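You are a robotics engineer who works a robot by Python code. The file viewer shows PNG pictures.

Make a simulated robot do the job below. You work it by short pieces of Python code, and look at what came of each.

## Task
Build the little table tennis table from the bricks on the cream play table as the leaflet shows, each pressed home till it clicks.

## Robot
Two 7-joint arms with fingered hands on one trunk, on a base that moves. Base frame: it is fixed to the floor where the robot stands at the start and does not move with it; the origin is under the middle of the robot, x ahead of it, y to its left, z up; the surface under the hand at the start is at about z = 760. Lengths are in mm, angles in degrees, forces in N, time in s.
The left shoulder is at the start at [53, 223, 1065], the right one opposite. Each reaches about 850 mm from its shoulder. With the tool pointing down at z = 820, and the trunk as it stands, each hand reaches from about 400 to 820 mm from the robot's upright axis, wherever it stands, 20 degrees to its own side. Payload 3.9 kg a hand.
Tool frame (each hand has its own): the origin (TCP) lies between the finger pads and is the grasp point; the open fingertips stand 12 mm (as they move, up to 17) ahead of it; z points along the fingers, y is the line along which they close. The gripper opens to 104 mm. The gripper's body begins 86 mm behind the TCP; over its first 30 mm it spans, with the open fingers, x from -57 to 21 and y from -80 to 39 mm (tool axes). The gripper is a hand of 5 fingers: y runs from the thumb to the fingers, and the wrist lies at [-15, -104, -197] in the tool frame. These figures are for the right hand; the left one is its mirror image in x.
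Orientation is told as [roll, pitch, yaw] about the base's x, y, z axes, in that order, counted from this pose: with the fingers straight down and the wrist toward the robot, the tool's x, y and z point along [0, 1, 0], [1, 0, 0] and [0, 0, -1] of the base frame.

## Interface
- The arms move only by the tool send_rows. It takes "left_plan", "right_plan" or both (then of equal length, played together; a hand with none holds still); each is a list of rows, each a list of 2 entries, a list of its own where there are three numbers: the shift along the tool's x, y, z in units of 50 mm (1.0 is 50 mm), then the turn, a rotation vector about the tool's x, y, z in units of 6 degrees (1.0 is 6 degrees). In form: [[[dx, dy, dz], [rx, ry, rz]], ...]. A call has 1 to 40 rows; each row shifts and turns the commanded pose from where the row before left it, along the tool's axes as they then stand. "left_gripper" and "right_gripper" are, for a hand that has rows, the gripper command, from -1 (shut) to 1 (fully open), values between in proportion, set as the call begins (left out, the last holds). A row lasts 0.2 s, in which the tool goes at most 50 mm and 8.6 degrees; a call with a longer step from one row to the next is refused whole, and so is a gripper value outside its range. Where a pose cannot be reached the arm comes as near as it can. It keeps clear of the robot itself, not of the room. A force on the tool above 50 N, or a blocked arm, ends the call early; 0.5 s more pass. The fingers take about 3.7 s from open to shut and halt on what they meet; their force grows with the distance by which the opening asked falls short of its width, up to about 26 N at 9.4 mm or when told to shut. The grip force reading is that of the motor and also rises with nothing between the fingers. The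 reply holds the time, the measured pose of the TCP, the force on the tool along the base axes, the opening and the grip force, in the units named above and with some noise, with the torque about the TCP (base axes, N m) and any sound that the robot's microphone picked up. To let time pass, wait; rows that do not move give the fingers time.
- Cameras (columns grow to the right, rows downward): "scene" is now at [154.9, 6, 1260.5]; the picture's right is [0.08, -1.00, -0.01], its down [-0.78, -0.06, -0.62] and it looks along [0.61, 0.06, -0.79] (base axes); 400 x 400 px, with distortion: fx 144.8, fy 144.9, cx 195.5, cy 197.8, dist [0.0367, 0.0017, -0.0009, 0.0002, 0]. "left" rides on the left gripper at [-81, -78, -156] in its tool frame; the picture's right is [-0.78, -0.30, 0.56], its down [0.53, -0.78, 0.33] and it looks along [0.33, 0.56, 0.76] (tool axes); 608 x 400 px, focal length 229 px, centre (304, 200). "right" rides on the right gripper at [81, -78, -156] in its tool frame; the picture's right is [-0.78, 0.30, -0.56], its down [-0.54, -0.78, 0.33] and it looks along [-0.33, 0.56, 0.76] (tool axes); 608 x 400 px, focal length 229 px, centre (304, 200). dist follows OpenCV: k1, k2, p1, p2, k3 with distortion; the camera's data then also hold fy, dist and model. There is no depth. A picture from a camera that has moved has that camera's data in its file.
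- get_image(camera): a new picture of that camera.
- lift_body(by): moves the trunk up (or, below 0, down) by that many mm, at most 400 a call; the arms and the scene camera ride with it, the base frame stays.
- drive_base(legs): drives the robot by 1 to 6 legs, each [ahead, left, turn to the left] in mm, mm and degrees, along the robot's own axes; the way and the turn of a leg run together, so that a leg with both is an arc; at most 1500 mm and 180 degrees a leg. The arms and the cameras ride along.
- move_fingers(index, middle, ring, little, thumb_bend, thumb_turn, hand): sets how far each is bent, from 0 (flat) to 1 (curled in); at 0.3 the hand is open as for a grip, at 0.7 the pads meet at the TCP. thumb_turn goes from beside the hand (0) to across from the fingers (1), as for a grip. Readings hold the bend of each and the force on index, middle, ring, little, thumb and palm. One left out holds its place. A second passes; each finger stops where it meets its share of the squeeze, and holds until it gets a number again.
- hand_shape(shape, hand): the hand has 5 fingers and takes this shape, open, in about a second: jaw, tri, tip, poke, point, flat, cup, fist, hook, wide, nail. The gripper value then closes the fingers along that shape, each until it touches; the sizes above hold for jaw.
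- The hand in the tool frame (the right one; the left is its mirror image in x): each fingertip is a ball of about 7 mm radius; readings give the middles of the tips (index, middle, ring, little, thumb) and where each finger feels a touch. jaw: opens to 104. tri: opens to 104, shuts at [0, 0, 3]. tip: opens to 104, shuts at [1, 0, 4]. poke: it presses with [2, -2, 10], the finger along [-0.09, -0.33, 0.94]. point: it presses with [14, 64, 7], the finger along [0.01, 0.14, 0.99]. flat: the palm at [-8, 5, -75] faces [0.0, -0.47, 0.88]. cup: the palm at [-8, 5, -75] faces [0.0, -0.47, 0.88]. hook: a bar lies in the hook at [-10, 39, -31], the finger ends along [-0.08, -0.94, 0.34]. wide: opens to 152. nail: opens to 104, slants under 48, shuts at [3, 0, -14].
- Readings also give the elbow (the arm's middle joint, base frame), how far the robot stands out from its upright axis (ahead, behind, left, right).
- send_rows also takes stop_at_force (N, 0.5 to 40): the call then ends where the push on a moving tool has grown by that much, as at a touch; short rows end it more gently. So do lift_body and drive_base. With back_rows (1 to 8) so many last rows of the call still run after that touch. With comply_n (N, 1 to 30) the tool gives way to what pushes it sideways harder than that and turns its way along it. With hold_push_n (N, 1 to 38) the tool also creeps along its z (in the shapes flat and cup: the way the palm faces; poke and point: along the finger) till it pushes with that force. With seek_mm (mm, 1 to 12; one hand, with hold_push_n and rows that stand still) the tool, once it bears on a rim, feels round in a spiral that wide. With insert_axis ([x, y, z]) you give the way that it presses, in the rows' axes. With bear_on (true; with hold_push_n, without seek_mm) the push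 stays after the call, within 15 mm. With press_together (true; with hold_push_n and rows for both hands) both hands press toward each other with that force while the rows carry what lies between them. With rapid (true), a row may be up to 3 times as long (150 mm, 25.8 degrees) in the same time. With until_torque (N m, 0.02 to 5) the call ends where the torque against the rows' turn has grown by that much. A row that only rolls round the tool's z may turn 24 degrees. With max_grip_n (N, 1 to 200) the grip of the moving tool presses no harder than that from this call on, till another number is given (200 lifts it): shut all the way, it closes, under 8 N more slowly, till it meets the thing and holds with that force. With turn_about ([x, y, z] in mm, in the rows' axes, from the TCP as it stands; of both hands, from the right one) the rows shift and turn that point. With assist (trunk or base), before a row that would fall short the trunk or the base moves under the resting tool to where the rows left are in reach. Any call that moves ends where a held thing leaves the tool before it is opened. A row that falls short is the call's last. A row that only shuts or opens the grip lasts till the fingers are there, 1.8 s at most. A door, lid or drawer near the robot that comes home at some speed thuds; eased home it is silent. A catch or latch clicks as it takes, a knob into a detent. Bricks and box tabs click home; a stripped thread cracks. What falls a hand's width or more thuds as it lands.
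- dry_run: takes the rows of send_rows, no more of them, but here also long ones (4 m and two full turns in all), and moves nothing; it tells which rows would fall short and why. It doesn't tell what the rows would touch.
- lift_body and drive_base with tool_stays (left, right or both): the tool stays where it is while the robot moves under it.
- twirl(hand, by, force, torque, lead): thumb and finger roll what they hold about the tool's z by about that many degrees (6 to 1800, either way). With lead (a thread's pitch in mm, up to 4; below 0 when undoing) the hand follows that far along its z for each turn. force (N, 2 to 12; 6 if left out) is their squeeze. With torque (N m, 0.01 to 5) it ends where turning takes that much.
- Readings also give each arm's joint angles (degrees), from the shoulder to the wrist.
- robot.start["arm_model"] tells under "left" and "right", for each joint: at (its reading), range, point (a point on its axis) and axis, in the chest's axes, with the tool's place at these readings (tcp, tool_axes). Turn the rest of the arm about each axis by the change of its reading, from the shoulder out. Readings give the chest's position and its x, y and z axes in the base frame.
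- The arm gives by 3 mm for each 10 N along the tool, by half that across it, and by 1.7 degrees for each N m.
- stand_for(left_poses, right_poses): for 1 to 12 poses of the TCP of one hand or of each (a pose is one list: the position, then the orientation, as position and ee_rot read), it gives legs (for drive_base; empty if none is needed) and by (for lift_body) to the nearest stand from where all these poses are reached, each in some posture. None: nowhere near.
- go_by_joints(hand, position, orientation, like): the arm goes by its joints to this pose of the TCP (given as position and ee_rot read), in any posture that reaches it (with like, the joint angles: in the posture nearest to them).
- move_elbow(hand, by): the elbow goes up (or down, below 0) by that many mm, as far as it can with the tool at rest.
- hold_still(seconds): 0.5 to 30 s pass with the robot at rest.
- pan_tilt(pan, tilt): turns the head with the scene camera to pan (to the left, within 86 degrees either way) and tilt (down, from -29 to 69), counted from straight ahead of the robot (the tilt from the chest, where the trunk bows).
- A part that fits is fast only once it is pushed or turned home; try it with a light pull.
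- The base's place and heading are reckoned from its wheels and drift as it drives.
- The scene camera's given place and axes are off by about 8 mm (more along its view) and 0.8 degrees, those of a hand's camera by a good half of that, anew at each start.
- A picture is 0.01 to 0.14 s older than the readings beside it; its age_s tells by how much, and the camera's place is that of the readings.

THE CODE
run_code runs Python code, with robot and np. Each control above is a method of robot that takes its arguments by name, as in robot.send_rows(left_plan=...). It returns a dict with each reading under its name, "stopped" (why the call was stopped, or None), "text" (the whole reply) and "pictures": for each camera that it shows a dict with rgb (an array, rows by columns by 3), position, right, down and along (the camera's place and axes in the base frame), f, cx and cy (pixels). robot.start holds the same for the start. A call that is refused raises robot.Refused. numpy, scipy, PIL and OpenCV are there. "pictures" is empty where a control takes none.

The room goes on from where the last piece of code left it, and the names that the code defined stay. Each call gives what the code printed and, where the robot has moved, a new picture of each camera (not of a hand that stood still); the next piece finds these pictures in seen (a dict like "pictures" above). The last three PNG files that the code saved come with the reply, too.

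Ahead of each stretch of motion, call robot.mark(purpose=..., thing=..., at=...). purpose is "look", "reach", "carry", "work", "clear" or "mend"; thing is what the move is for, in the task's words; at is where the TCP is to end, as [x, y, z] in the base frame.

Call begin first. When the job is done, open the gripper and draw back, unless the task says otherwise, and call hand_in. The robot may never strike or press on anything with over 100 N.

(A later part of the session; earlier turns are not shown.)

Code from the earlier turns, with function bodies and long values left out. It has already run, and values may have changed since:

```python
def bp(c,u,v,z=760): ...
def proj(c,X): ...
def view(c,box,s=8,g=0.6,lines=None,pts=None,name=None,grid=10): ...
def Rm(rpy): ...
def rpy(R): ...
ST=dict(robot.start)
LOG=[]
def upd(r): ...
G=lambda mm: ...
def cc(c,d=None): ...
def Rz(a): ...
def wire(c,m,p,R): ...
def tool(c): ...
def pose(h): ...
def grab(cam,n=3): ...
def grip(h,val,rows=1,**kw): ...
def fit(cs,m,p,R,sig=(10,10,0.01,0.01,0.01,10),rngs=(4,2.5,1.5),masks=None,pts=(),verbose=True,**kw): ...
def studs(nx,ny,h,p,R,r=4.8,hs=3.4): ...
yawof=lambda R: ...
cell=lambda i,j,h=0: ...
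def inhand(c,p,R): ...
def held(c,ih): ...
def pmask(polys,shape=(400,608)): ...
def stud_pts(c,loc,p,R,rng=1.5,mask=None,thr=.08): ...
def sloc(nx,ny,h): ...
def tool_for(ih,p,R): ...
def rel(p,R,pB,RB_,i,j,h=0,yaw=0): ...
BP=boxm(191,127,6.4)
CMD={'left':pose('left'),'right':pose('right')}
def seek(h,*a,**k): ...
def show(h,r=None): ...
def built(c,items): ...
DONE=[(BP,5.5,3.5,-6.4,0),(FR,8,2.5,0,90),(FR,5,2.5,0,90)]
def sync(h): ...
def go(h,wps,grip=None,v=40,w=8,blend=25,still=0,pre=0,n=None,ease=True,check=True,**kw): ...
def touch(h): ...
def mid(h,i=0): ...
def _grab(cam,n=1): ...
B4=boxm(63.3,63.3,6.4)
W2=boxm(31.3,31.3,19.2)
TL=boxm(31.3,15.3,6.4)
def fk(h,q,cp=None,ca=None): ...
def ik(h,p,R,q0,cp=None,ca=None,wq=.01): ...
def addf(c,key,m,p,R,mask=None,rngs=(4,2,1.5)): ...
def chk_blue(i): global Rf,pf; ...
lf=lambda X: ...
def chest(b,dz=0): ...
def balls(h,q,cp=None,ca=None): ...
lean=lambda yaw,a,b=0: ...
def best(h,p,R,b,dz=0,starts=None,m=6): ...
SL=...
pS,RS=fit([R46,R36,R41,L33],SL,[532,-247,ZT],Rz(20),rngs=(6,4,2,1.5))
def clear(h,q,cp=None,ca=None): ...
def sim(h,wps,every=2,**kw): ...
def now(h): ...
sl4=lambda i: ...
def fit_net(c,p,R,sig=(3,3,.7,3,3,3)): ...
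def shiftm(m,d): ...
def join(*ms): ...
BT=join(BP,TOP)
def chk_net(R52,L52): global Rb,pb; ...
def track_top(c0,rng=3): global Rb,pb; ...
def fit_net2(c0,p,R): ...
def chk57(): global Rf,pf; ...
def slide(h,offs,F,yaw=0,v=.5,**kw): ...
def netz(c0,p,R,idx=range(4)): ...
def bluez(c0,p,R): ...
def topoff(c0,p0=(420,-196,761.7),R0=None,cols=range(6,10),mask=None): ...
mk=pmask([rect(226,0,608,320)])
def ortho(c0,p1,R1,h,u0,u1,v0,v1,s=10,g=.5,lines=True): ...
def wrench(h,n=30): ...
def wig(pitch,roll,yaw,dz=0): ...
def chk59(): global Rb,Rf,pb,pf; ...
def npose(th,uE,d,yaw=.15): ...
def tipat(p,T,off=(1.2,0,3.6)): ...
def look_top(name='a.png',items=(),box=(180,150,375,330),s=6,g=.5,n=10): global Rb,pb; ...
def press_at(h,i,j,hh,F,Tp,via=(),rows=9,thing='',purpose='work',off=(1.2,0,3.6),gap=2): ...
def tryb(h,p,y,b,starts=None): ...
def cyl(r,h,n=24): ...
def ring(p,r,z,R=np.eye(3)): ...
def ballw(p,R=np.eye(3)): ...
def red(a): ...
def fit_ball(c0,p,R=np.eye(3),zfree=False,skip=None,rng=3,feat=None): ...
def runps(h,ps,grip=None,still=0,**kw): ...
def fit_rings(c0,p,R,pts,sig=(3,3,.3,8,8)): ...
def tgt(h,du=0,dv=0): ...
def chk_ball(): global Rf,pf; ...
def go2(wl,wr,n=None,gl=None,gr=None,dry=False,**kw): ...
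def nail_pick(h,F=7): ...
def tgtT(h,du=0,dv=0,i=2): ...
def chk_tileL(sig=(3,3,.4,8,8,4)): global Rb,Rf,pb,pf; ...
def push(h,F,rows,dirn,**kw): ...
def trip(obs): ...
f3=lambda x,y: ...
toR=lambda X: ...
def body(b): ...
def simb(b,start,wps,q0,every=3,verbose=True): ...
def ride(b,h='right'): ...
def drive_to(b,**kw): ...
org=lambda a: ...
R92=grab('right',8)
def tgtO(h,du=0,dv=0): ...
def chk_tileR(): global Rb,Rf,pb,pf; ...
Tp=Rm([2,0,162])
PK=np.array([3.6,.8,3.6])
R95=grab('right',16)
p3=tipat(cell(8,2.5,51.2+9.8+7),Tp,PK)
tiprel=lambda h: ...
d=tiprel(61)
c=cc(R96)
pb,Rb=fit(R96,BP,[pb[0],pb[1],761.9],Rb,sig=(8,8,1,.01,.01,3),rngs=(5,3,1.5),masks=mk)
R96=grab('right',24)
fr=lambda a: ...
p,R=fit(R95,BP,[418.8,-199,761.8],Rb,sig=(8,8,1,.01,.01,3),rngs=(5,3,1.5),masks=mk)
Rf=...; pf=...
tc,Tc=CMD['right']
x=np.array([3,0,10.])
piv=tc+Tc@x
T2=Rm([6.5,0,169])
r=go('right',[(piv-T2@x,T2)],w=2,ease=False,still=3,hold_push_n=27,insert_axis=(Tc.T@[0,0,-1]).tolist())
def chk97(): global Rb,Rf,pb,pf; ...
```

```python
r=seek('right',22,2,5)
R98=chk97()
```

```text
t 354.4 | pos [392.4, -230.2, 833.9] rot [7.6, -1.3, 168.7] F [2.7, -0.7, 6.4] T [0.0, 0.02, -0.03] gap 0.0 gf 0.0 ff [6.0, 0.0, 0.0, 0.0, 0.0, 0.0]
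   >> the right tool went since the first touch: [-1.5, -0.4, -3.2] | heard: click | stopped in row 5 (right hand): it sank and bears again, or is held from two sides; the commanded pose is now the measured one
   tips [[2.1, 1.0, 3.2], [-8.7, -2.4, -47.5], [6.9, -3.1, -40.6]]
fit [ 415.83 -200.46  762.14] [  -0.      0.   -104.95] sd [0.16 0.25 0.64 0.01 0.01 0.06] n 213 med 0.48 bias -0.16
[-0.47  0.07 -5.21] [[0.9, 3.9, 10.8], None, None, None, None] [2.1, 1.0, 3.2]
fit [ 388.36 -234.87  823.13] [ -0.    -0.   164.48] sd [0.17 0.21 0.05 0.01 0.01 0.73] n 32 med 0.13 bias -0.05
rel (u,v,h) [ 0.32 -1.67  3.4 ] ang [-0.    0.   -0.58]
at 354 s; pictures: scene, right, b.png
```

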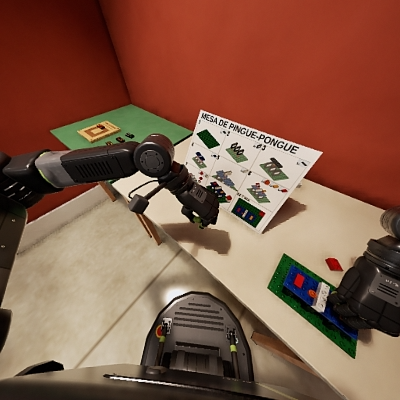

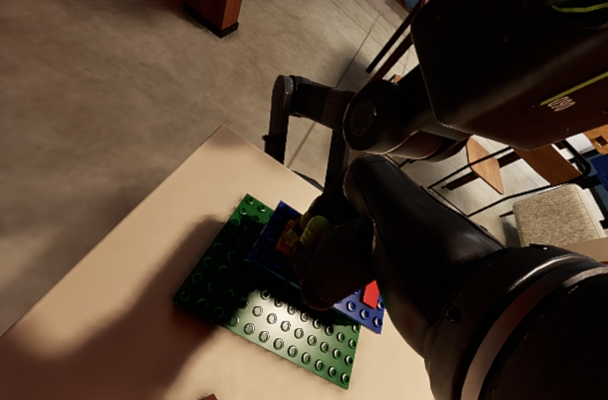

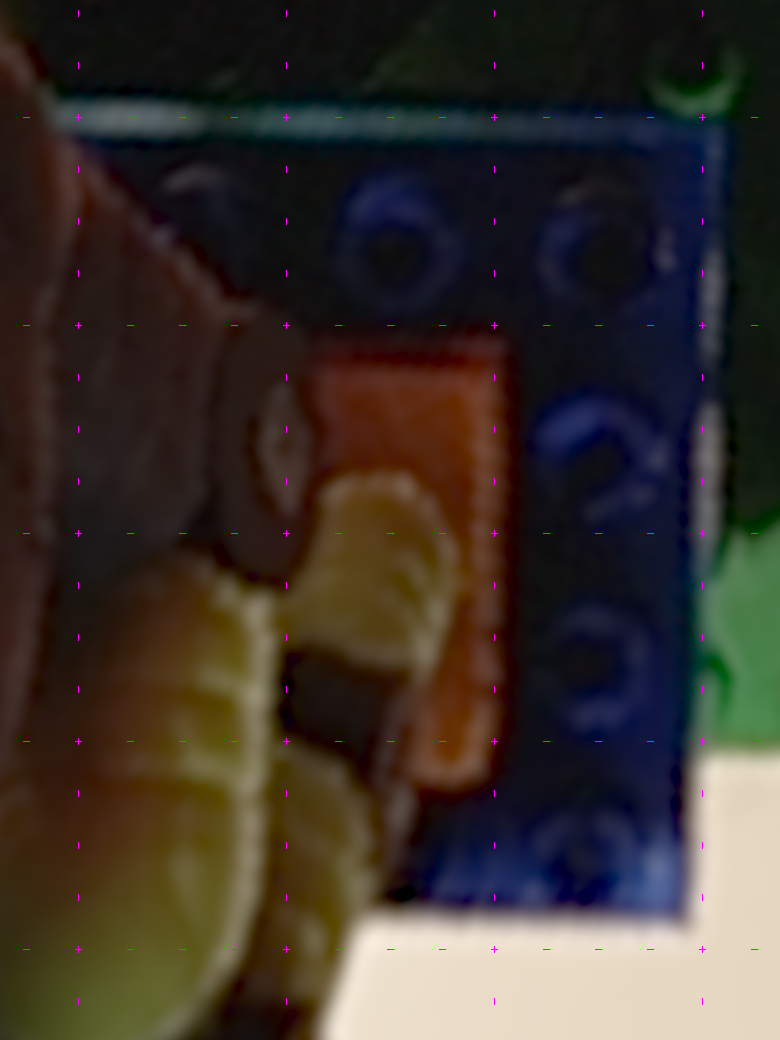

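```python
DONE.append((TL,8,2.5,51.2,90))
pb,Rb=fit(R98,BP,[414,-200,761.9],Rz(-106.5),sig=(10,10,.5,.01,.01,5),rngs=(8,5,3,1.5),masks=mk)
c=cc(R98);view(c,(160,180,400,400),4,g=.5,lines=wire(c,BP,pb,Rb)+built(c,DONE[-1:]+[(B4,7.5,2.5,44.8,0)]),name='a.png')
pS,RS=fit(R92,SL,np.array([528.8,-257.8,761.7]),RS,sig=(10,10,.3,.01,.01,5),rngs=(8,4,2,1.5))
pW2=np.array([850.8,-145.9,761.7])+(pS-[528.57,-262.3,761.7]);print(pW2)
for l in LOG:
    for h in ('left','right'):
        if l.get(h+'_shape')=='tri' and (l['time_s']<100 if h=='left' else True): print(h,l['time_s'],l[h+'_finger_gap'],l[h+'_ft_force'],l[h+'_finger forces'],l[h+'_fingertips'])
TW=Rm([0,-8,9.7]);print(TW@[-15,-104,-197]);TRI=np.array([1.,0,3.5])
pg=tipat([pW2[0],pW2[1],760.3+12.5],TW,TRI)
t,T=pose('right')
wps=[(t+[0,0,30],T),([680,-230,850],Rm(70)),(pg+[-14,-2,36],TW),(pg,TW)]
sim('right',wps,every=3)
```

```text
fit [ 413.67 -198.97  761.91] [   0.     -0.   -106.37] sd [0.12 0.17 0.42 0.01 0.01 0.05] n 232 med 0.16 bias 0.07
fit [ 528.38 -258.82  761.67] [ 0.   -0.   23.62] sd [0.14 0.26 0.3  0.01 0.01 0.81] n 59 med 0.11 bias -0.44
[ 850.61 -142.42  761.67]
left 0.9 101.7 [0.1, 0.0, 0.2] [0.0, 0.0, 0.0, 0.0, 0.1, 0.1] [[-8.6, 58.5, 3.0], [8.5, 59.7, 4.2], [25.0, -8.2, -49.8], [36.8, -7.7, -56.1], [-0.5, -58.9, 2.0]]
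left 3.6 49.4 [-0.4, -0.7, 0.1] [0.1, 0.0, 0.0, 0.1, 0.1, 0.0] [[-8.4, 31.9, 3.9], [9.3, 32.2, 3.7], [25.1, -6.9, -55.6], [36.5, -7.7, -61.3], [-0.2, -31.5, 2.9]]
left 4.9 40.1 [0.0, 0.1, 0.1] [0.1, 0.0, 0.0, 0.1, 0.0, 0.1] [[-9.2, 26.5, 4.4], [9.5, 27.4, 3.6], [25.1, -6.9, -55.6], [37.3, -7.5, -61.4], [0.3, -27.9, 3.0]]
left 6.7 40.1 [0.1, -0.3, -0.9] [0.0, 0.1, 0.1, 0.1, 0.0, 0.1] [[-9.3, 26.3, 4.2], [9.5, 27.4, 3.6], [25.1, -6.9, -55.6], [37.3, -7.5, -61.4], [0.3, -27.9, 3.0]]
left 7.7 40.1 [-0.4, 0.5, -0.5] [0.1, 0.0, 0.1, 0.0, 0.0, 0.0] [[-9.3, 26.3, 4.2], [9.5, 27.4, 3.6], [25.1, -6.9, -55.6], [37.3, -7.5, -61.4], [0.3, -27.9, 3.0]]
left 10.3 0.0 [1.0, -0.6, 0.2] [8.8, 6.6, 0.0, 0.1, 15.2, 0.0] [[-8.4, 2.5, 3.9], [8.8, 3.1, 3.3], [24.8, -6.8, -61.1], [35.5, -7.8, -67.1], [1.7, -10.9, 1.8]]
left 15.2 0.0 [0.7, 0.7, 0.1] [10.0, 5.6, 0.1, 0.0, 15.4, 0.0] [[-6.8, 3.1, 3.5], [8.8, 3.1, 3.3], [25.2, -5.3, -64.6], [36.9, -5.0, -71.4], [0.5, -9.6, 3.0]]
left 16.6 0.0 [0.2, 0.4, 0.1] [10.0, 5.9, 0.0, 0.0, 15.8, 0.1] [[-6.8, 3.1, 3.5], [8.8, 3.1, 3.3], [25.2, -5.3, -64.6], [36.9, -5.0, -71.4], [0.3, -10.2, 2.2]]
left 17.8 0.0 [0.2, 0.5, 2.9] [9.8, 6.3, 0.1, 0.0, 16.2, 0.0] [[-6.8, 3.1, 3.5], [8.8, 3.1, 3.3], [25.2, -5.3, -64.6], [36.9, -5.0, -71.4], [0.3, -10.2, 2.2]]
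left 30.1 0.0 [-0.3, 1.0, 2.9] [9.6, 9.2, 0.1, 0.1, 16.6, 0.0] [[-8.8, 1.1, 4.1], [11.5, 1.7, 3.3], [25.2, -5.3, -64.6], [36.9, -5.0, -71.4], [0.5, -9.2, 2.0]]
left 31.9 34.7 [-0.3, -0.4, 1.4] [1.4, 0.0, 0.0, 0.0, 0.0, 0.0] [[-9.1, 26.1, 3.8], [9.0, 24.8, 4.3], [24.4, -7.1, -55.9], [37.5, -8.1, -63.1], [0.2, -26.3, 3.2]]
left 34.8 34.6 [0.3, -0.4, -0.5] [0.0, 0.0, 0.1, 0.0, 0.0, 0.0] [[-9.7, 24.4, 4.1], [9.0, 24.8, 4.3], [24.7, -7.0, -54.4], [36.5, -8.1, -62.0], [0.2, -26.3, 3.2]]
left 35.8 34.6 [0.8, 0.4, 0.4] [0.1, 0.0, 0.0, 0.0, 0.0, 0.1] [[-9.7, 24.4, 4.1], [9.0, 24.8, 4.3], [24.7, -7.0, -54.4], [36.5, -8.1, -62.0], [0.2, -26.3, 3.2]]
left 38.0 0.0 [0.7, -0.9, -0.4] [9.0, 6.3, 0.0, 0.0, 15.3, 0.1] [[-9.0, 2.4, 3.6], [9.6, 6.0, 2.8], [24.9, -6.6, -60.4], [36.0, -7.8, -66.6], [0.5, -8.5, 2.8]]
left 40.0 0.0 [0.8, -0.9, -0.2] [9.2, 5.9, 0.0, 0.0, 15.0, 0.0] [[-9.0, 2.4, 3.6], [9.6, 6.0, 2.8], [25.0, -4.8, -66.5], [36.6, -5.3, -71.7], [0.5, -8.5, 2.8]]
left 41.9 0.0 [0.1, 0.7, 0.9] [9.1, 6.2, 0.1, 0.0, 15.5, 0.1] [[-9.0, 2.4, 3.6], [9.6, 6.0, 2.8], [25.0, -4.8, -66.5], [36.6, -5.3, -71.7], [1.2, -7.9, 2.5]]
left 43.3 0.0 [-0.9, 4.3, 18.2] [9.6, 6.3, 0.0, 0.0, 19.5, 0.0] [[-7.6, 2.7, 3.3], [9.6, 6.0, 2.8], [25.7, -3.8, -65.1], [36.6, -5.3, -71.7], [2.2, -8.2, 3.2]]
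left 50.2 0.0 [0.5, -0.4, 3.1] [8.6, 7.7, 0.1, 0.1, 15.9, 0.1] [[-8.8, 2.6, 3.7], [9.6, 6.0, 2.8], [25.7, -3.8, -65.1], [36.6, -5.3, -71.7], [0.6, -6.9, 2.3]]
left 51.6 29.2 [-0.1, 0.2, 0.3] [0.0, 0.0, 0.1, 0.0, 0.4, 0.1] [[-9.5, 21.3, 4.2], [8.7, 20.2, 3.3], [25.0, -6.2, -57.8], [36.8, -7.8, -63.9], [0.2, -22.3, 3.2]]
left 55.1 27.3 [0.2, 0.0, -0.1] [0.1, 0.0, 0.1, 0.1, 0.1, 0.1] [[-9.7, 20.9, 4.1], [8.7, 20.2, 3.3], [24.9, -6.8, -56.8], [37.4, -7.8, -62.1], [0.2, -22.3, 3.2]]
left 56.1 27.3 [0.3, -0.5, -0.1] [0.0, 0.0, 0.0, 0.1, 0.1, 0.0] [[-9.7, 20.9, 4.1], [8.7, 20.2, 3.3], [24.9, -6.8, -56.8], [37.4, -7.8, -62.1], [0.2, -22.3, 3.2]]
left 58.1 1.7 [0.0, -0.3, 0.1] [7.3, 6.3, 0.1, 0.0, 13.4, 0.0] [[-8.1, 5.3, 3.4], [10.1, 4.7, 3.3], [25.6, -6.8, -61.6], [36.4, -6.6, -67.2], [0.2, -7.3, 1.9]]
left 61.6 1.4 [0.1, -0.1, -0.8] [6.9, 6.5, 0.0, 0.1, 12.8, 0.0] [[-8.1, 5.3, 3.4], [10.1, 4.7, 3.3], [24.1, -4.7, -63.8], [37.6, -6.1, -69.7], [0.8, -6.9, 2.1]]
left 63.4 1.2 [0.5, -0.3, 1.3] [6.8, 6.6, 0.0, 0.1, 13.6, 0.0] [[-8.1, 5.3, 3.4], [10.1, 4.7, 3.3], [24.1, -4.7, -63.8], [37.6, -6.1, -69.7], [0.8, -6.9, 2.1]]
left 68.3 0.8 [-1.0, 0.4, 3.0] [8.3, 6.9, 0.0, 0.1, 14.5, 0.0] [[-8.4, 4.6, 3.7], [10.1, 4.7, 3.3], [24.1, -4.7, -63.8], [37.6, -6.1, -69.7], [0.8, -6.9, 2.1]]
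left 69.9 28.3 [0.5, -0.4, 1.1] [0.0, 0.5, 0.0, 0.0, 0.4, 0.0] [[-9.1, 21.4, 3.7], [8.5, 21.0, 5.0], [25.2, -7.1, -57.3], [37.4, -6.9, -63.4], [0.3, -22.0, 3.4]]
left 70.8 28.5 [0.5, 0.2, 0.4] [0.0, 0.0, 0.1, 0.1, 0.0, 0.1] [[-9.1, 21.4, 3.7], [8.5, 21.0, 5.0], [24.9, -7.5, -56.2], [36.0, -8.1, -62.1], [0.3, -22.0, 3.4]]
left 74.0 47.9 [0.4, 0.5, -0.7] [0.1, 0.0, 0.1, 0.0, 0.0, 0.1] [[-9.1, 31.5, 4.2], [8.6, 31.3, 3.5], [24.9, -7.5, -56.2], [36.0, -8.1, -62.1], [-0.2, -31.9, 2.8]]
left 75.8 44.2 [0.1, 0.3, -0.7] [0.1, 0.0, 0.1, 0.0, 0.0, 0.0] [[-8.8, 28.6, 3.9], [9.6, 28.8, 4.2], [24.9, -7.5, -56.2], [36.8, -8.0, -61.9], [0.0, -30.7, 2.8]]
left 78.4 4.0 [-0.1, -0.3, 3.5] [8.0, 8.2, 0.1, 0.0, 20.3, 0.0] [[-7.9, 8.0, 3.9], [8.3, 9.7, 3.0], [25.7, -6.7, -61.4], [36.0, -6.5, -66.5], [-0.7, -12.0, 3.1]]
left 81.3 45.9 [0.4, -0.6, 0.3] [0.0, 0.1, 0.0, 0.0, 0.0, 0.1] [[-9.3, 28.8, 4.1], [8.9, 30.0, 3.7], [24.4, -7.6, -55.8], [37.4, -8.4, -62.0], [0.1, -31.2, 3.1]]
left 83.2 46.0 [-0.4, -0.2, 0.4] [0.1, 0.1, 0.0, 0.1, 0.7, 0.0] [[-9.3, 28.8, 4.1], [8.9, 30.0, 3.7], [24.4, -7.6, -55.8], [37.4, -8.4, -62.0], [0.1, -31.2, 3.1]]
left 84.9 24.1 [0.2, 0.1, 4.1] [1.4, 2.7, 0.0, 0.0, 4.7, 0.1] [[-8.4, 16.2, 4.4], [8.7, 17.1, 3.7], [24.2, -6.3, -57.9], [36.2, -8.5, -65.5], [0.3, -21.7, 2.7]]
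left 85.9 23.9 [0.0, 1.7, 11.0] [2.9, 4.0, 0.0, 0.1, 9.6, 0.0] [[-8.4, 16.2, 4.4], [8.7, 17.1, 3.7], [23.3, -7.0, -59.5], [36.0, -7.1, -63.9], [0.3, -21.7, 2.7]]
left 88.1 38.1 [-0.9, -1.4, 5.8] [0.0, 0.1, 0.1, 0.1, 5.8, 0.0] [[-8.0, 26.8, 4.5], [8.7, 27.1, 3.8], [25.2, -7.6, -55.4], [36.0, -8.2, -61.7], [0.3, -25.3, 2.8]]
left 90.0 24.6 [0.3, 0.8, 7.5] [4.1, 2.6, 0.0, 0.0, 8.0, 0.0] [[-8.6, 17.3, 4.4], [9.3, 18.0, 3.9], [25.4, -6.0, -59.3], [36.3, -6.1, -65.0], [0.3, -23.3, 3.3]]
left 91.1 14.1 [0.1, 0.1, 0.6] [0.0, 0.1, 0.0, 0.0, 0.0, 0.1] [[-9.7, 12.0, 3.0], [9.2, 13.4, 3.3], [25.6, -6.6, -55.5], [35.8, -8.0, -62.2], [0.4, -16.0, 2.7]]
[-126.01  -36.76  180.61]
[ 391. -229.  833.] [ 77.  87. -78. 133. 119. -99. -99.] e0 leaf 136 wrist wall 332 wrist elbow [ 365. -476. 1057.]
[ 433. -230.  862.] [  81.   89.  -74.  125.  125. -100.  -94.] e0 leaf 140 wrist wall 287 wrist elbow [ 359. -479. 1063.]
[ 502. -230.  859.] [ 81.  89. -74. 112. 125. -92. -86.] e0 leaf 135 hand wall 228 wrist elbow [ 360. -479. 1062.]
[ 570. -230.  855.] [ 81.  87. -74. 102. 124. -81. -75.] e0 leaf 116 hand wall 189 wrist elbow [ 366. -476. 1060.]
[ 639. -230.  852.] [ 81.  85. -74.  96. 120. -69. -59.] e0 leaf 122 hand wall 164 wrist elbow [ 377. -470. 1057.]
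[ 705. -217.  844.] [ 81.  81. -75.  93. 108. -55. -36.] e0 leaf 132 hand wall 148 hand elbow [ 395. -459. 1050.]
[ 766. -184.  829.] [ 82.  74. -78.  92.  83. -45.   2.] e0 leaf 64 cam wall 103 hand elbow [ 428. -435. 1038.]
[ 826. -151.  814.] [ 81.  62. -78.  87.  54. -49.  42.] e0 leaf 17 cam wall 61 hand elbow [ 471. -389. 1018.]
[ 850. -143.  776.] [ 78.  56. -79.  78.  49. -46.  46.] e0 leaf 55 cam wall 41 hand elbow [ 487. -364. 1001.]
every row is in reach
at 354 s; pictures: scene, a.png
```

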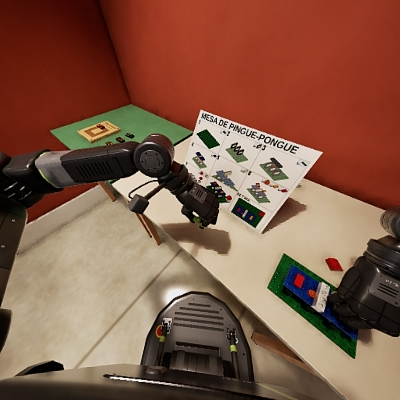

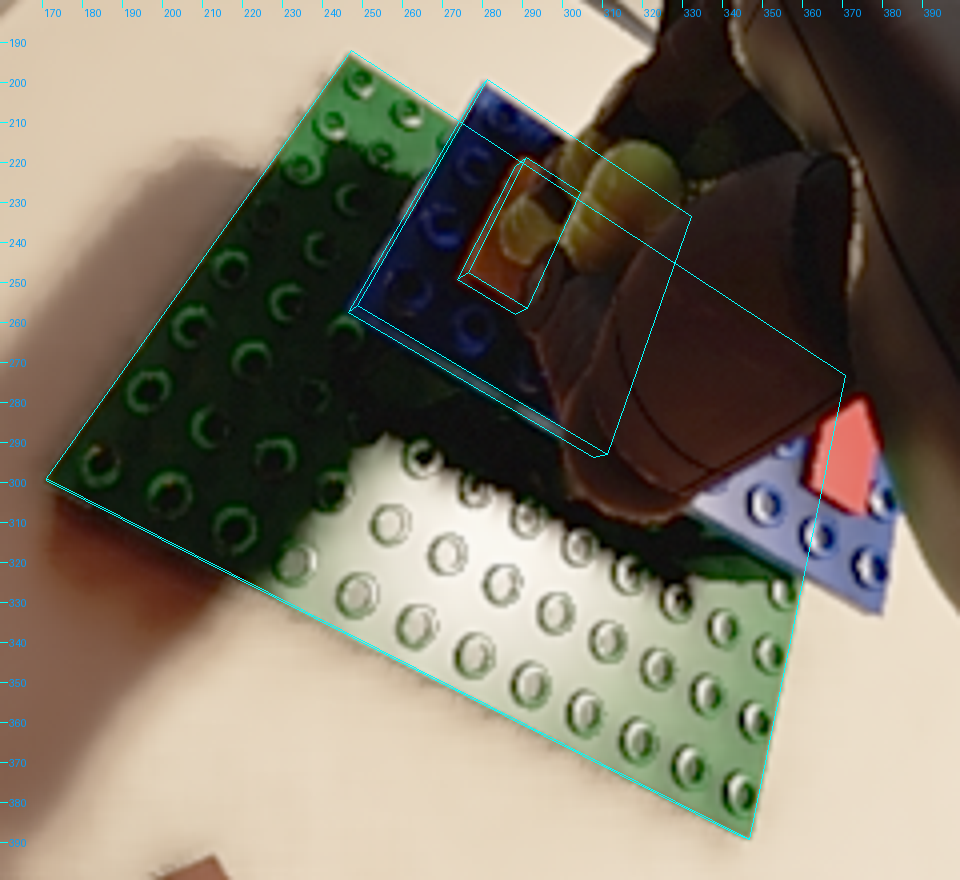

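```python
TW=Rm([0,-4,9.7]);TRI=np.array([2.,0,3.5])
pg=tipat([pW2[0],pW2[1],760.3+13],TW,TRI)
wps=[(t+[25,-10,30],Rm(160)),([690,-245,840],Rm(62)),(pg+[-22,-55,36],Rm([0,-4,20])),(pg+[-2,-6,24],TW),(pg,TW)]
sim('right',wps,every=1)
```

```text
[ 391. -229.  833.] [ 77.  87. -78. 133. 119. -99. -99.] e0 leaf 136 wrist wall 332 wrist elbow [ 365. -476. 1057.]
[ 401. -233.  845.] [  79.   91.  -76.  132.  122.  -99. -102.] e0 leaf 149 wrist wall 321 wrist elbow [ 349. -484. 1065.]
[ 422. -239.  860.] [  81.   95.  -75.  128.  125.  -97. -105.] e0 leaf 169 wrist wall 300 wrist elbow [ 328. -492. 1073.]
[ 442. -241.  862.] [  81.   95.  -75.  124.  126.  -95. -102.] e0 leaf 172 wrist wall 281 wrist elbow [ 327. -492. 1073.]
[ 464. -241.  860.] [ 81.  95. -75. 120. 127. -93. -98.] e0 leaf 169 hand wall 262 wrist elbow [ 329. -491. 1072.]
[ 486. -241.  858.] [ 80.  94. -75. 116. 127. -90. -95.] e0 leaf 157 hand wall 245 wrist elbow [ 332. -490. 1071.]
[ 508. -242.  856.] [ 80.  93. -75. 112. 127. -87. -91.] e0 leaf 147 hand wall 230 wrist elbow [ 335. -489. 1070.]
[ 530. -242.  854.] [ 80.  93. -75. 109. 127. -83. -87.] e0 leaf 139 hand wall 216 wrist elbow [ 339. -488. 1069.]
[ 553. -243.  852.] [ 80.  92. -75. 106. 126. -80. -82.] e0 leaf 134 hand wall 204 wrist elbow [ 343. -486. 1068.]
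[ 575. -243.  850.] [ 80.  91. -75. 103. 126. -76. -77.] e0 leaf 132 hand wall 194 wrist elbow [ 347. -484. 1066.]
[ 597. -243.  848.] [ 80.  90. -75. 101. 124. -72. -71.] e0 leaf 132 hand wall 185 wrist elbow [ 352. -483. 1064.]
[ 619. -244.  846.] [ 80.  89. -75.  99. 122. -68. -65.] e0 leaf 134 hand wall 176 wrist elbow [ 357. -480. 1062.]
[ 641. -244.  844.] [ 80.  88. -75.  97. 120. -65. -59.] e0 leaf 139 hand wall 169 wrist elbow [ 363. -477. 1060.]
[ 664. -245.  842.] [ 80.  87. -75.  95. 117. -61. -51.] e0 leaf 145 hand wall 162 wrist elbow [ 370. -474. 1058.]
[ 686. -244.  840.] [ 81.  85. -76.  94. 112. -57. -43.] e0 leaf 152 hand wall 156 wrist elbow [ 378. -470. 1055.]
[ 711. -238.  836.] [ 81.  82. -76.  92. 107. -54. -34.] e0 leaf 156 hand wall 136 hand elbow [ 389. -463. 1051.]
[ 738. -229.  831.] [ 81.  79. -77.  90. 101. -50. -23.] e0 leaf 133 cam wall 114 hand elbow [ 404. -454. 1046.]
[ 764. -221.  826.] [ 82.  76. -78.  88.  93. -47. -11.] e0 leaf 103 cam wall 93 hand elbow [ 419. -443. 1041.]
[ 790. -212.  820.] [ 83.  72. -79.  85.  85. -46.   1.] e0 leaf 77 cam wall 71 hand elbow [ 435. -429. 1037.]
[ 816. -203.  815.] [ 83.  68. -80.  82.  76. -46.  14.] e0 leaf 58 cam wall 52 hand elbow [ 452. -412. 1031.]
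[ 836. -180.  808.] [ 83.  62. -80.  79.  66. -47.  28.] e0 leaf 44 cam wall 39 hand elbow [ 473. -389. 1025.]
[ 849. -150.  794.] [ 83.  56. -81.  76.  57. -50.  40.] e0 leaf 52 cam wall 37 hand elbow [ 491. -362. 1016.]
[ 851. -144.  777.] [ 81.  55. -81.  75.  56. -49.  41.] e0 leaf 58 wrist wall 37 hand elbow [ 494. -355. 1009.]
every row is in reach
at 354 s; pictures: scene
```

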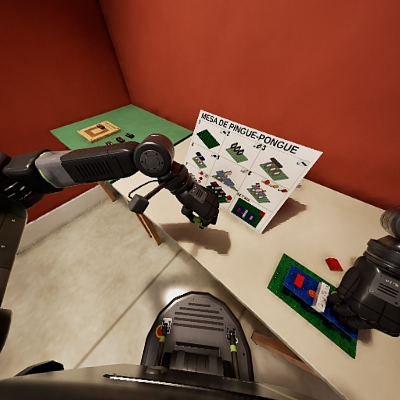

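```python
robot.mark(purpose='reach',thing='white 2x2 brick',at=[float(x) for x in pg])
go('right',[(t+[0,0,12],T),wps[0]],blend=8)
r=upd(robot.hand_shape(shape='tri',hand='right'));show('right',r)
go('right',wps[1:4],grip=G(46),blend=35,max_grip_n=22)
now('right');print(ST['right_fingertips'])
R99=grab('right',12);c=cc(R99)
view(c,(235,180,345,300),8,g=.8,lines=wire(c,W2,pW2,Rz(9.7))+studs(2,2,19.2,pW2,Rz(9.7)),name='a.png')
```

```text
t 355.5 | pos [416.4, -239.6, 863.4] rot [-0.4, -0.1, 160.2] F [-0.5, -0.5, 0.9] T [-0.02, -0.04, 0.02] gap 0.0 gf 0.0 ff [0.1, 0.0, 0.0, 0.0, 0.0, 0.1]
   err [-1.   0.6 -0.5]
t 356.4 | pos [416.2, -239.7, 863.2] rot [-0.3, -0.1, 160.2] F [-0.6, -1.0, 0.0] T [-0.01, 0.0, 0.0] gap 95.4 gf 0.0 ff [0.1, 0.0, 0.0, 0.0, 0.0, 0.1]
t 361.3 | pos [849.1, -151.0, 800.7] rot [0.0, -4.2, 9.7] F [0.0, -0.3, -0.1] T [0.02, 0.01, 0.0] gap 45.6 gf 0.0 ff [0.1, 0.0, 0.0, 0.0, 0.0, 0.0]
   err [ 0.19 -0.62 -0.88]
[83.3, 57.0, -79.8, 77.6, 57.2, -51.3, 40.4] leaf 45 cam wall 39 hand
[[9.3, 29.5, 3.6], [-9.2, 30.4, 4.4], [-25.0, -7.0, -54.8], [-36.1, -8.3, -62.5], [0.0, -30.9, 2.9]]
at 361 s; pictures: scene, right, a.png
```

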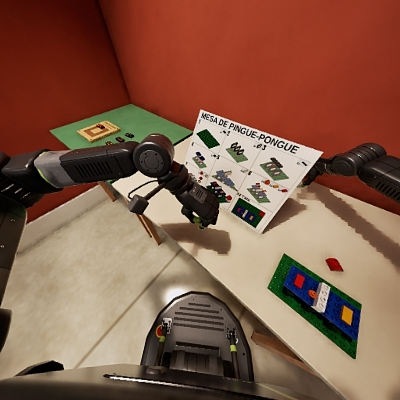

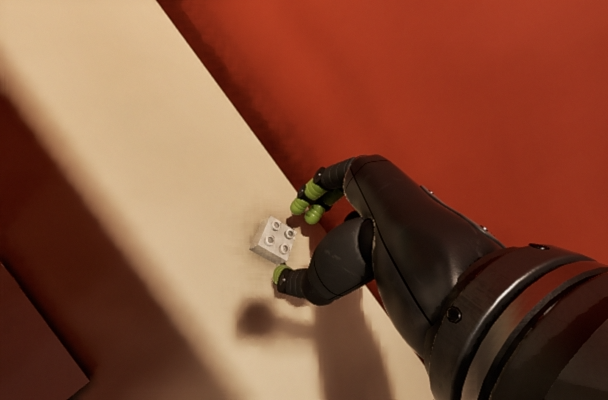

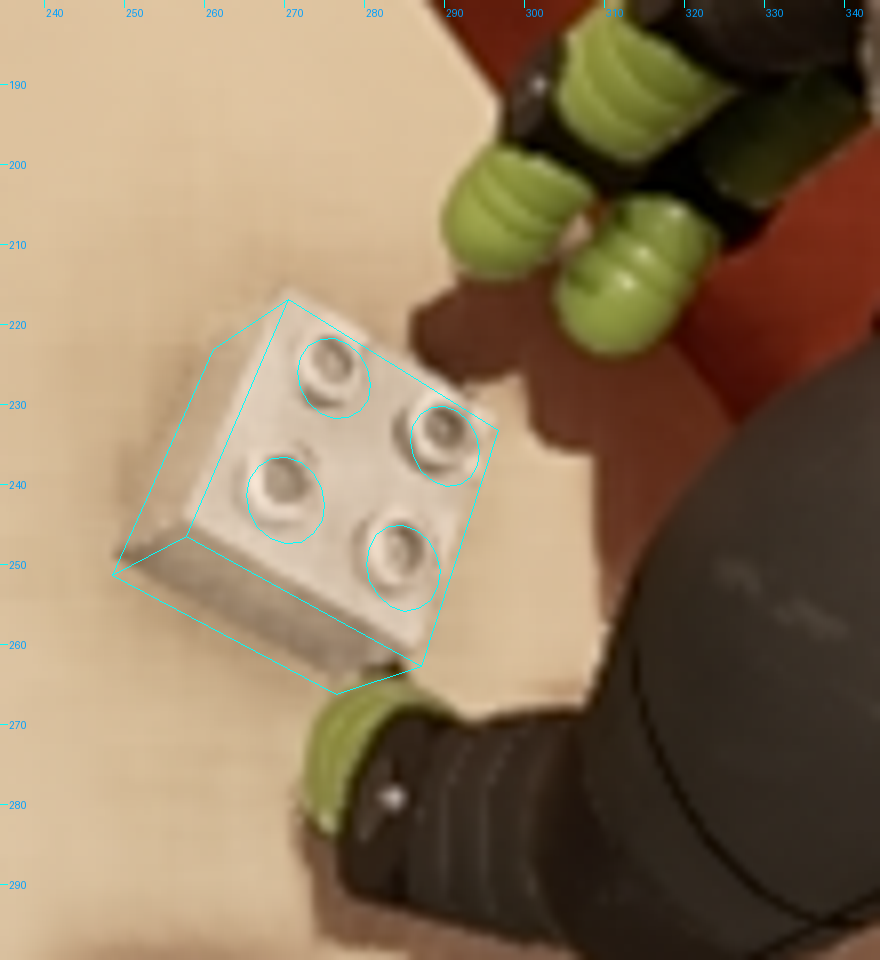

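```python
sp_=[(0,(8,8,22.6),np.array([276.1,224.6])),(0,(8,-8,22.6),np.array([290,233.])),(0,(-8,8,22.6),np.array([270,239.6])),(0,(-8,-8,22.6),np.array([284.5,248.2]))]
pW2,RW2=fit(R99,W2,pW2,Rz(9.7),sig=(8,8,.1,.01,.01,5),rngs=(2,1.5),pts=sp_,sil=False)
c=cc(R99);t,T=tool(R99)
for i,uv in [(0,(297,206.3)),(1,(311.5,216))]:
    x=np.array(ST['right_fingertips'][i]);w=t+T@x;print(T.T@(bp(c,*uv,w[2]+1.5)-w))
TW=Rm([0,-4,yawof(RW2)]);TRI=np.array([2.3,.8,3.5])
pg=tipat([pW2[0],pW2[1],760.3+13],TW,TRI);print(pg)
go('right',[(pg+[0,0,17],TW),(pg,TW)],v=12,blend=4)
r=grip('right',-1,max_grip_n=22)
R100=grab('right',12);c=cc(R100);print(ST['right_touch'])
view(c,(235,180,345,300),8,g=.8,lines=wire(c,W2,pW2,RW2)+studs(2,2,19.2,pW2,RW2),name='a.png')
```

```text
fit [ 851.98 -140.96  761.69] [-0.   -0.    9.46] sd [0.09 0.09 0.1  0.01 0.01 0.34] n 111 med 0.17 bias -0.03
[ 1.7   1.5  -1.39]
[ 2.22  1.18 -1.42]
[ 851.33 -143.4   776.74]
t 363.3 | pos [851.5, -144.1, 778.3] rot [0.1, -4.0, 9.8] F [-0.5, -0.4, -0.8] T [0.0, 0.02, -0.03] gap 45.6 gf 0.0 ff [0.1, 0.0, 0.0, 0.0, 0.0, 0.1]
   err [ 0.17 -0.7   1.56]
t 365.0 | pos [851.5, -143.9, 778.3] rot [0.0, -4.0, 9.8] F [-0.6, -0.1, 1.0] T [0.0, 0.02, 0.01] gap 25.4 gf 21.8 ff [10.7, 9.9, 0.1, 0.1, 20.4, 0.0]
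   tips [[7.7, 20.3, 3.8], [-9.1, 19.6, 2.4], [-0.3, -20.7, 3.0]]
[[7.4, 15.7, 2.9], [-9.7, 16.2, 2.5], None, None, [-0.2, -16.1, 2.9]]
at 365 s; pictures: scene, right, a.png
```

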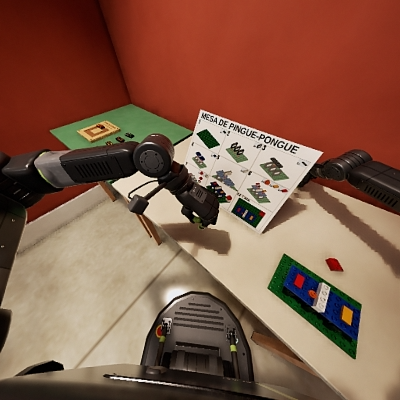

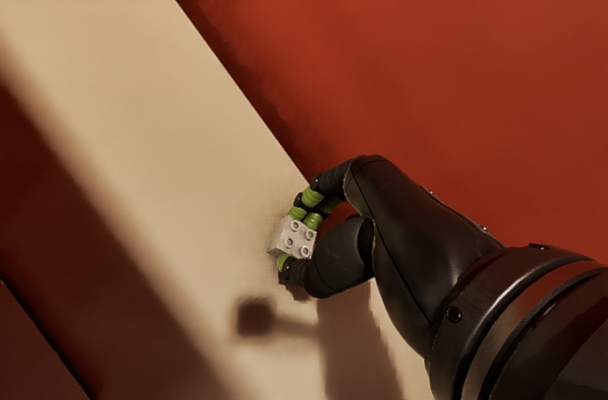

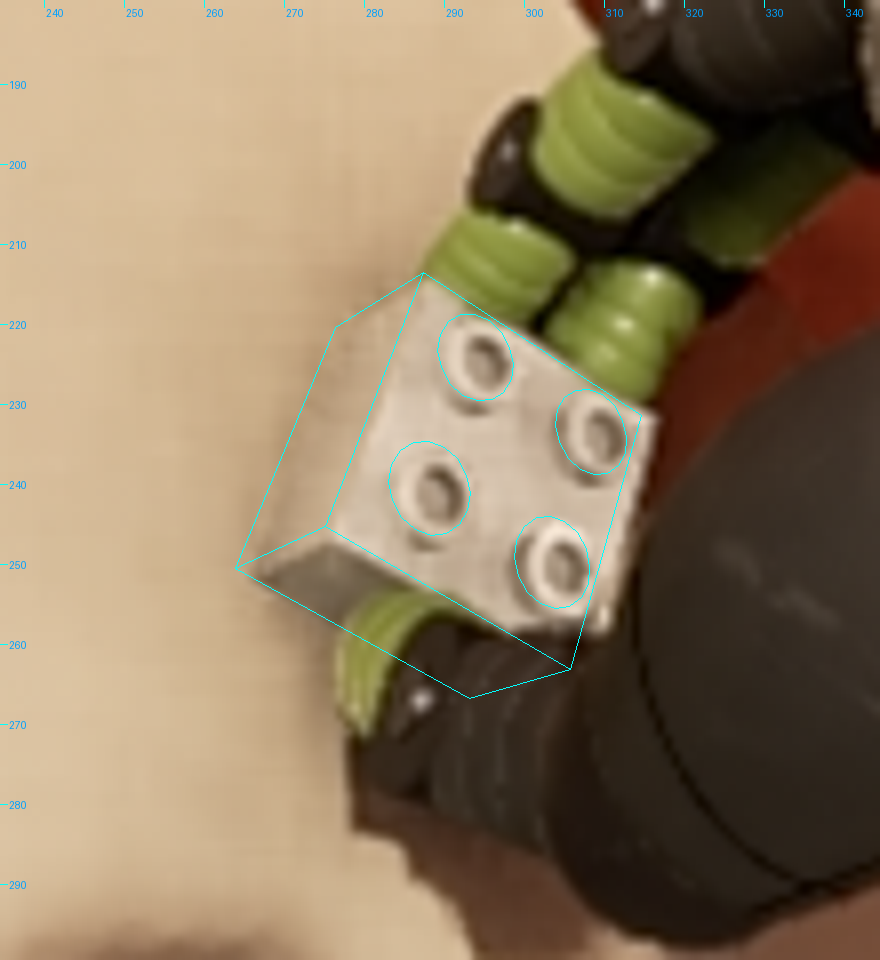

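```python
sp_=[(0,(8,8,22.6),np.array([295,224.8])),(0,(8,-8,22.6),np.array([309.7,233.9])),(0,(-8,8,22.6),np.array([289.4,241.])),(0,(-8,-8,22.6),np.array([305,250.3]))]
pf,Rf=fit(R100,W2,pW2,RW2,sig=(8,8,.1,.01,.01,5),rngs=(),pts=sp_)
ihW=inhand(R100,pf,Rf);print(ihW[0])
def tgtW(h,du=0,dv=0): return tool_for(ihW,cell(10.5,6.5,h)+Rb@[du,dv,0],Rb@Rz(180))
p1,T1=tgtW(11);print(p1,rpy(T1))
t,T=pose('right')
wps=[(t+[-2,-4,22],T),(pg+[-25,-60,36],Rm([0,-4,16])),([690,-270,825],Rm([0,-4,45])),(p1+[28,-14,28],T1),(p1,T1)]
sim('right',wps,every=2)
robot.mark(purpose='carry',thing='white 2x2 brick',at=[float(x) for x in tgtW(0)[0]])
```

```text
fit [ 852.34 -142.14  761.69] [-0.  -0.   9.8] sd [0.21 0.19 0.1  0.01 0.01 0.92] n 8 med 0.12 bias 0.00
[ 1.59 -0.03 16.65]
[ 438.38 -290.79  795.92] [ 0.   -4.   73.63]
[ 851. -143.  777.] [ 82.  55. -82.  75.  56. -48.  42.] e0 leaf 57 wrist wall 36 hand elbow [ 495. -354. 1010.]
[ 836. -181.  808.] [ 84.  62. -81.  80.  63. -48.  32.] e0 leaf 43 cam wall 41 hand elbow [ 473. -389. 1026.]
[ 779. -226.  817.] [ 82.  76. -80.  90.  78. -43.  11.] e0 leaf 82 cam wall 80 hand elbow [ 419. -442. 1040.]
[ 709. -260.  823.] [ 80.  88. -80.  98.  99. -41. -17.] e0 leaf 165 cam wall 135 hand elbow [ 360. -479. 1060.]
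[ 634. -279.  825.] [ 80. 100. -84. 107. 114. -42. -38.] e0 leaf 184 hand wall 201 hand elbow [ 303. -499. 1079.]
[ 558. -291.  824.] [ 82. 110. -89. 115. 123. -45. -54.] e0 leaf 197 hand wall 270 hand elbow [ 243. -508. 1093.]
[ 481. -302.  823.] [ 85. 121. -94. 122. 128. -52. -70.] e0 leaf 226 hand wall 323 wrist elbow [ 181. -506. 1100.]
[ 438. -291.  796.] [  85.  126. -101.  128.  125.  -47.  -75.] e0 leaf 230 hand wall 364 wrist elbow [ 156. -501. 1104.]
every row is in reach
at 365 s; pictures: scene
```

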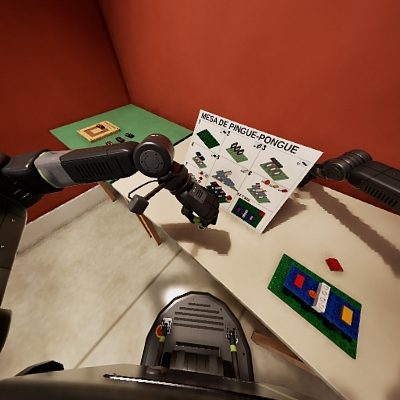

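```python
go('right',wps,blend=25)
R101=grab('right',16);c=cc(R101);print(ST['right_touch'])
pf,Rf=held(R101,ihW)
view(c,(140,100,380,300),5,g=.5,lines=wire(c,W2,pf,Rf)+studs(2,2,19.2,pf,Rf)+wire(c,BT,pb,Rb),name='a.png')
L101=grab('left',12);c=cc(L101);uv=proj(c,pf);view(c,(uv[0]-45,uv[1]-45,uv[0]+45,uv[1]+45),10,g=.6,name='b.png')
```

```text
t 369.1 | pos [438.2, -290.5, 796.8] rot [-0.2, -4.1, 73.6] F [-0.4, 0.2, 0.5] T [0.02, 0.04, -0.02] gap 25.6 gf 22.0 ff [10.4, 9.6, 0.1, 0.0, 20.2, 0.1]
   err [-0.18  0.6   2.13]
[[8.0, 15.4, 2.8], [-8.6, 16.3, 2.3], None, None, [-0.3, -16.2, 3.2]]
at 369 s; pictures: scene, right, a.png, b.png
```

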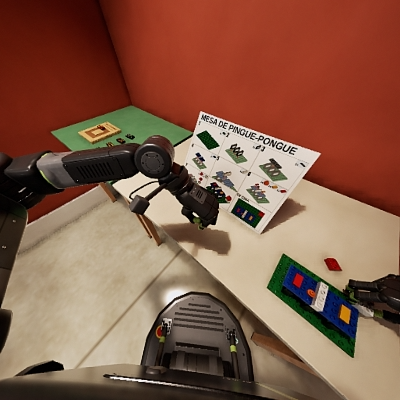

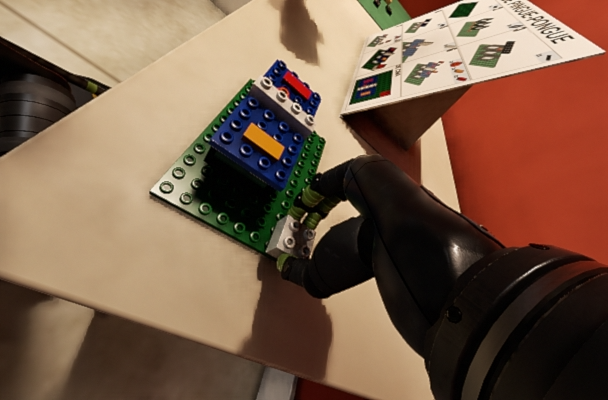

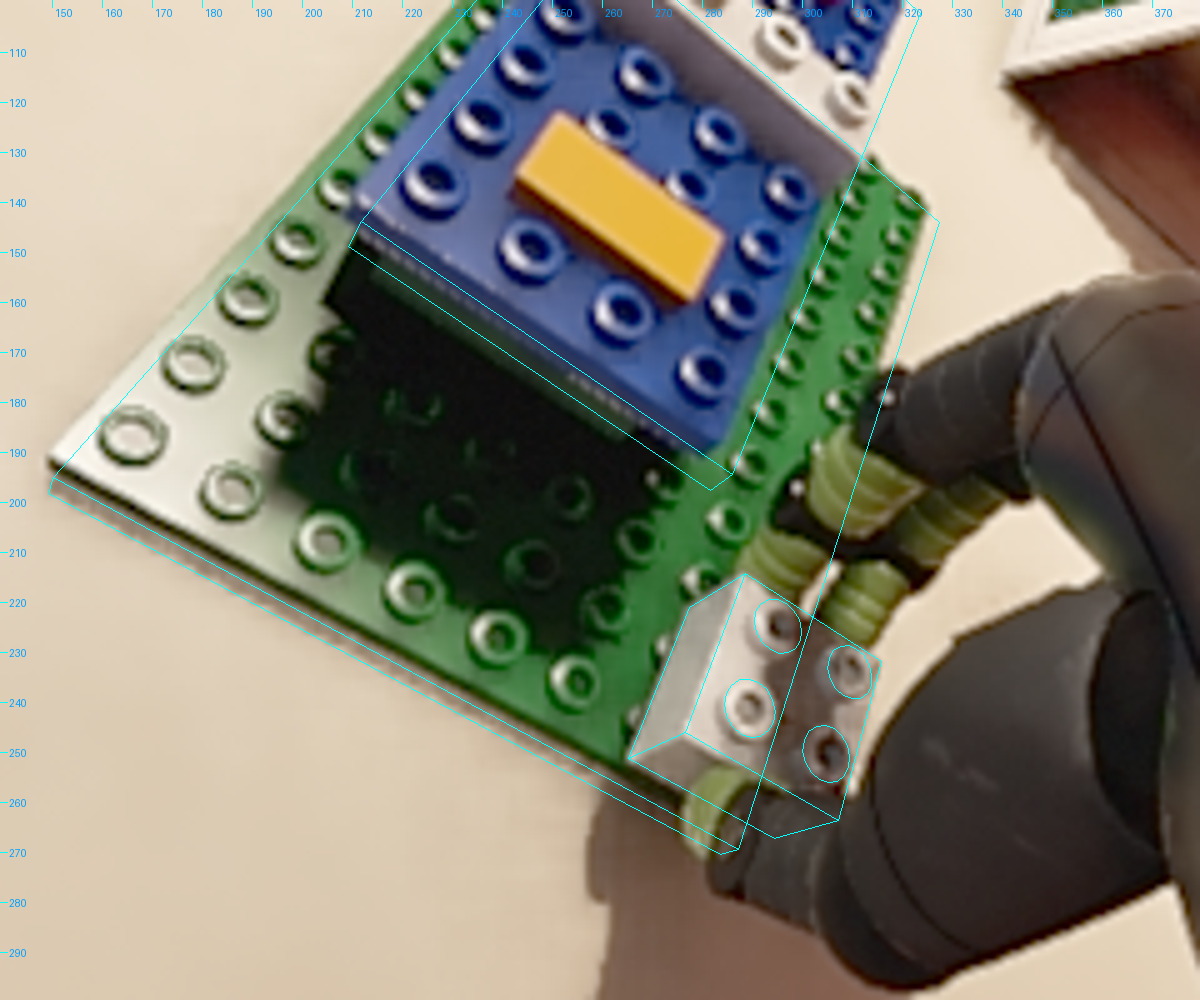

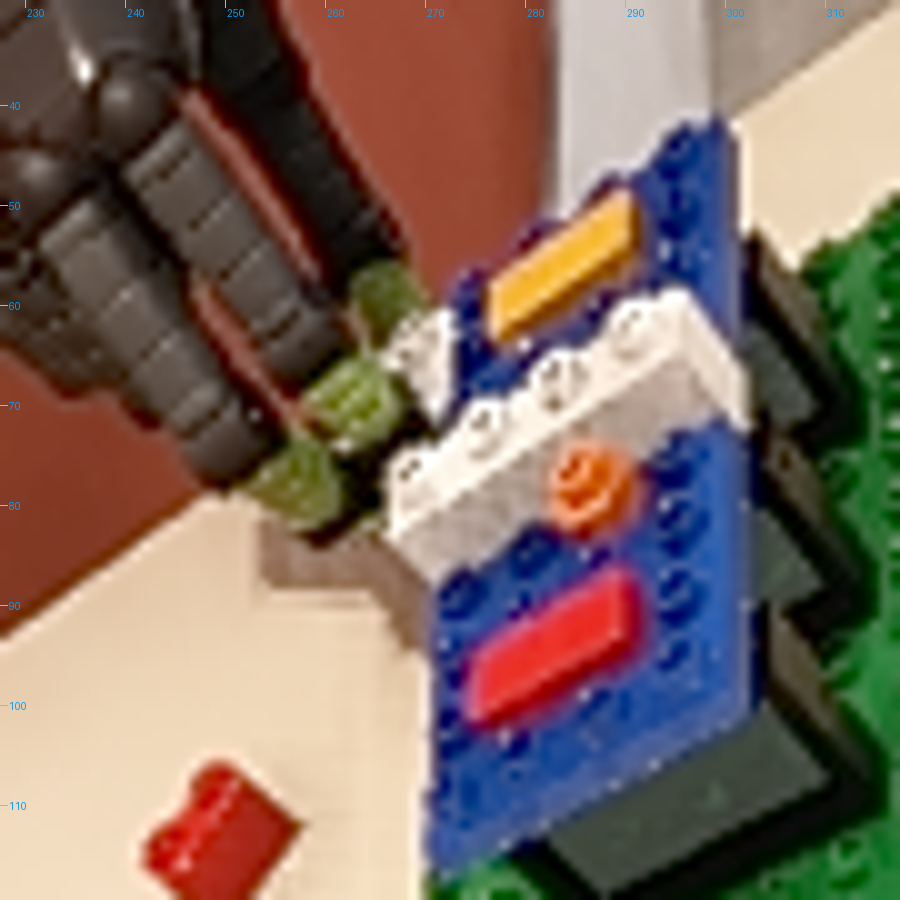

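```python
mkC=pmask([[(262,252),(274,218),(286,205),(305,175),(350,140),(608,140),(608,400),(262,400)]])
GS=[np.array([(i-5.5)*16,(j-3.5)*16,9.8]) for i,j in [(11,2),(11,3),(11,4),(11,5),(10,5),(9,5),(10,4),(8,6),(7,6)]]
def chk_corner(m,ih_,hh,yaw,stl,first=False):
    global pb,Rb,pf,Rf
    c0=grab('right',16);c=cc(c0)
    pb,Rb=fit(c0,BT,pb,Rb,sig=(8,8,1.5,.01,.01,3),rngs=(8,5,3,1.5) if first else (4,2,1.5),masks=mkC,verbose=False)
    sg=stud_pts(c0,GS,pb,Rb,rng=2,thr=.03)
    pb,Rb=fit(c0,BT,pb,Rb,sig=(8,8,1.5,.01,.01,3),rngs=(1.5,),masks=mkC,pts=[(0,X,uv) for X,uv,s in sg])
    print('stud resid',np.mean([Rb.T@(bp(c,*uv,pb[2]+9.8)-pb)-X for X,uv,s in sg],0),len(sg))
    p0,R0=held(c0,ih_);sp=stud_pts(c0,stl,p0,R0,rng=2,thr=.02)
    pf,Rf=fit(c0,m,p0,R0,sig=(2,2,.3,2,2,3),rngs=(2,1.5),masks=pmask([[(278,255),(292,252),(312,255),(312,275),(275,275)],[(311,225),(330,225),(330,270),(309,270)]]),pts=[(0,X,uv) for X,uv,s in sp],sil=False)
    rel(pf,Rf,pb,Rb,10.5,6.5,hh,yaw=yaw);print(len(sp),inhand(c0,pf,Rf)[0])
    view(c,(215,175,335,285),9,g=.5,lines=wire(c,m,pf,Rf)+wire(c,BT,pb,Rb),pts=[uv for X,uv,s in sp+sg],name='a.png');return c0
R101=chk_corner(W2,ihW,0,180,sloc(2,2,22.6),True)
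```

```text
fit [ 412.42 -192.94  759.11] [   0.      0.   -106.26] sd [0.09 0.18 0.23 0.01 0.01 0.04] n 422 med 0.31 bias 0.39
stud resid [-0.34  0.32  0.  ] 7
fit [ 436.75 -289.38  780.4 ] [-0.99  0.37 75.27] sd [0.27 0.21 0.29 0.55 0.54 0.41] n 89 med 0.22 bias 0.17
rel (u,v,h) [ 5.77  2.36 14.9 ] ang [ 0.99 -0.37  1.53]
4 [ 1.76 -0.5  16.4 ]
at 369 s; pictures: a.png
```

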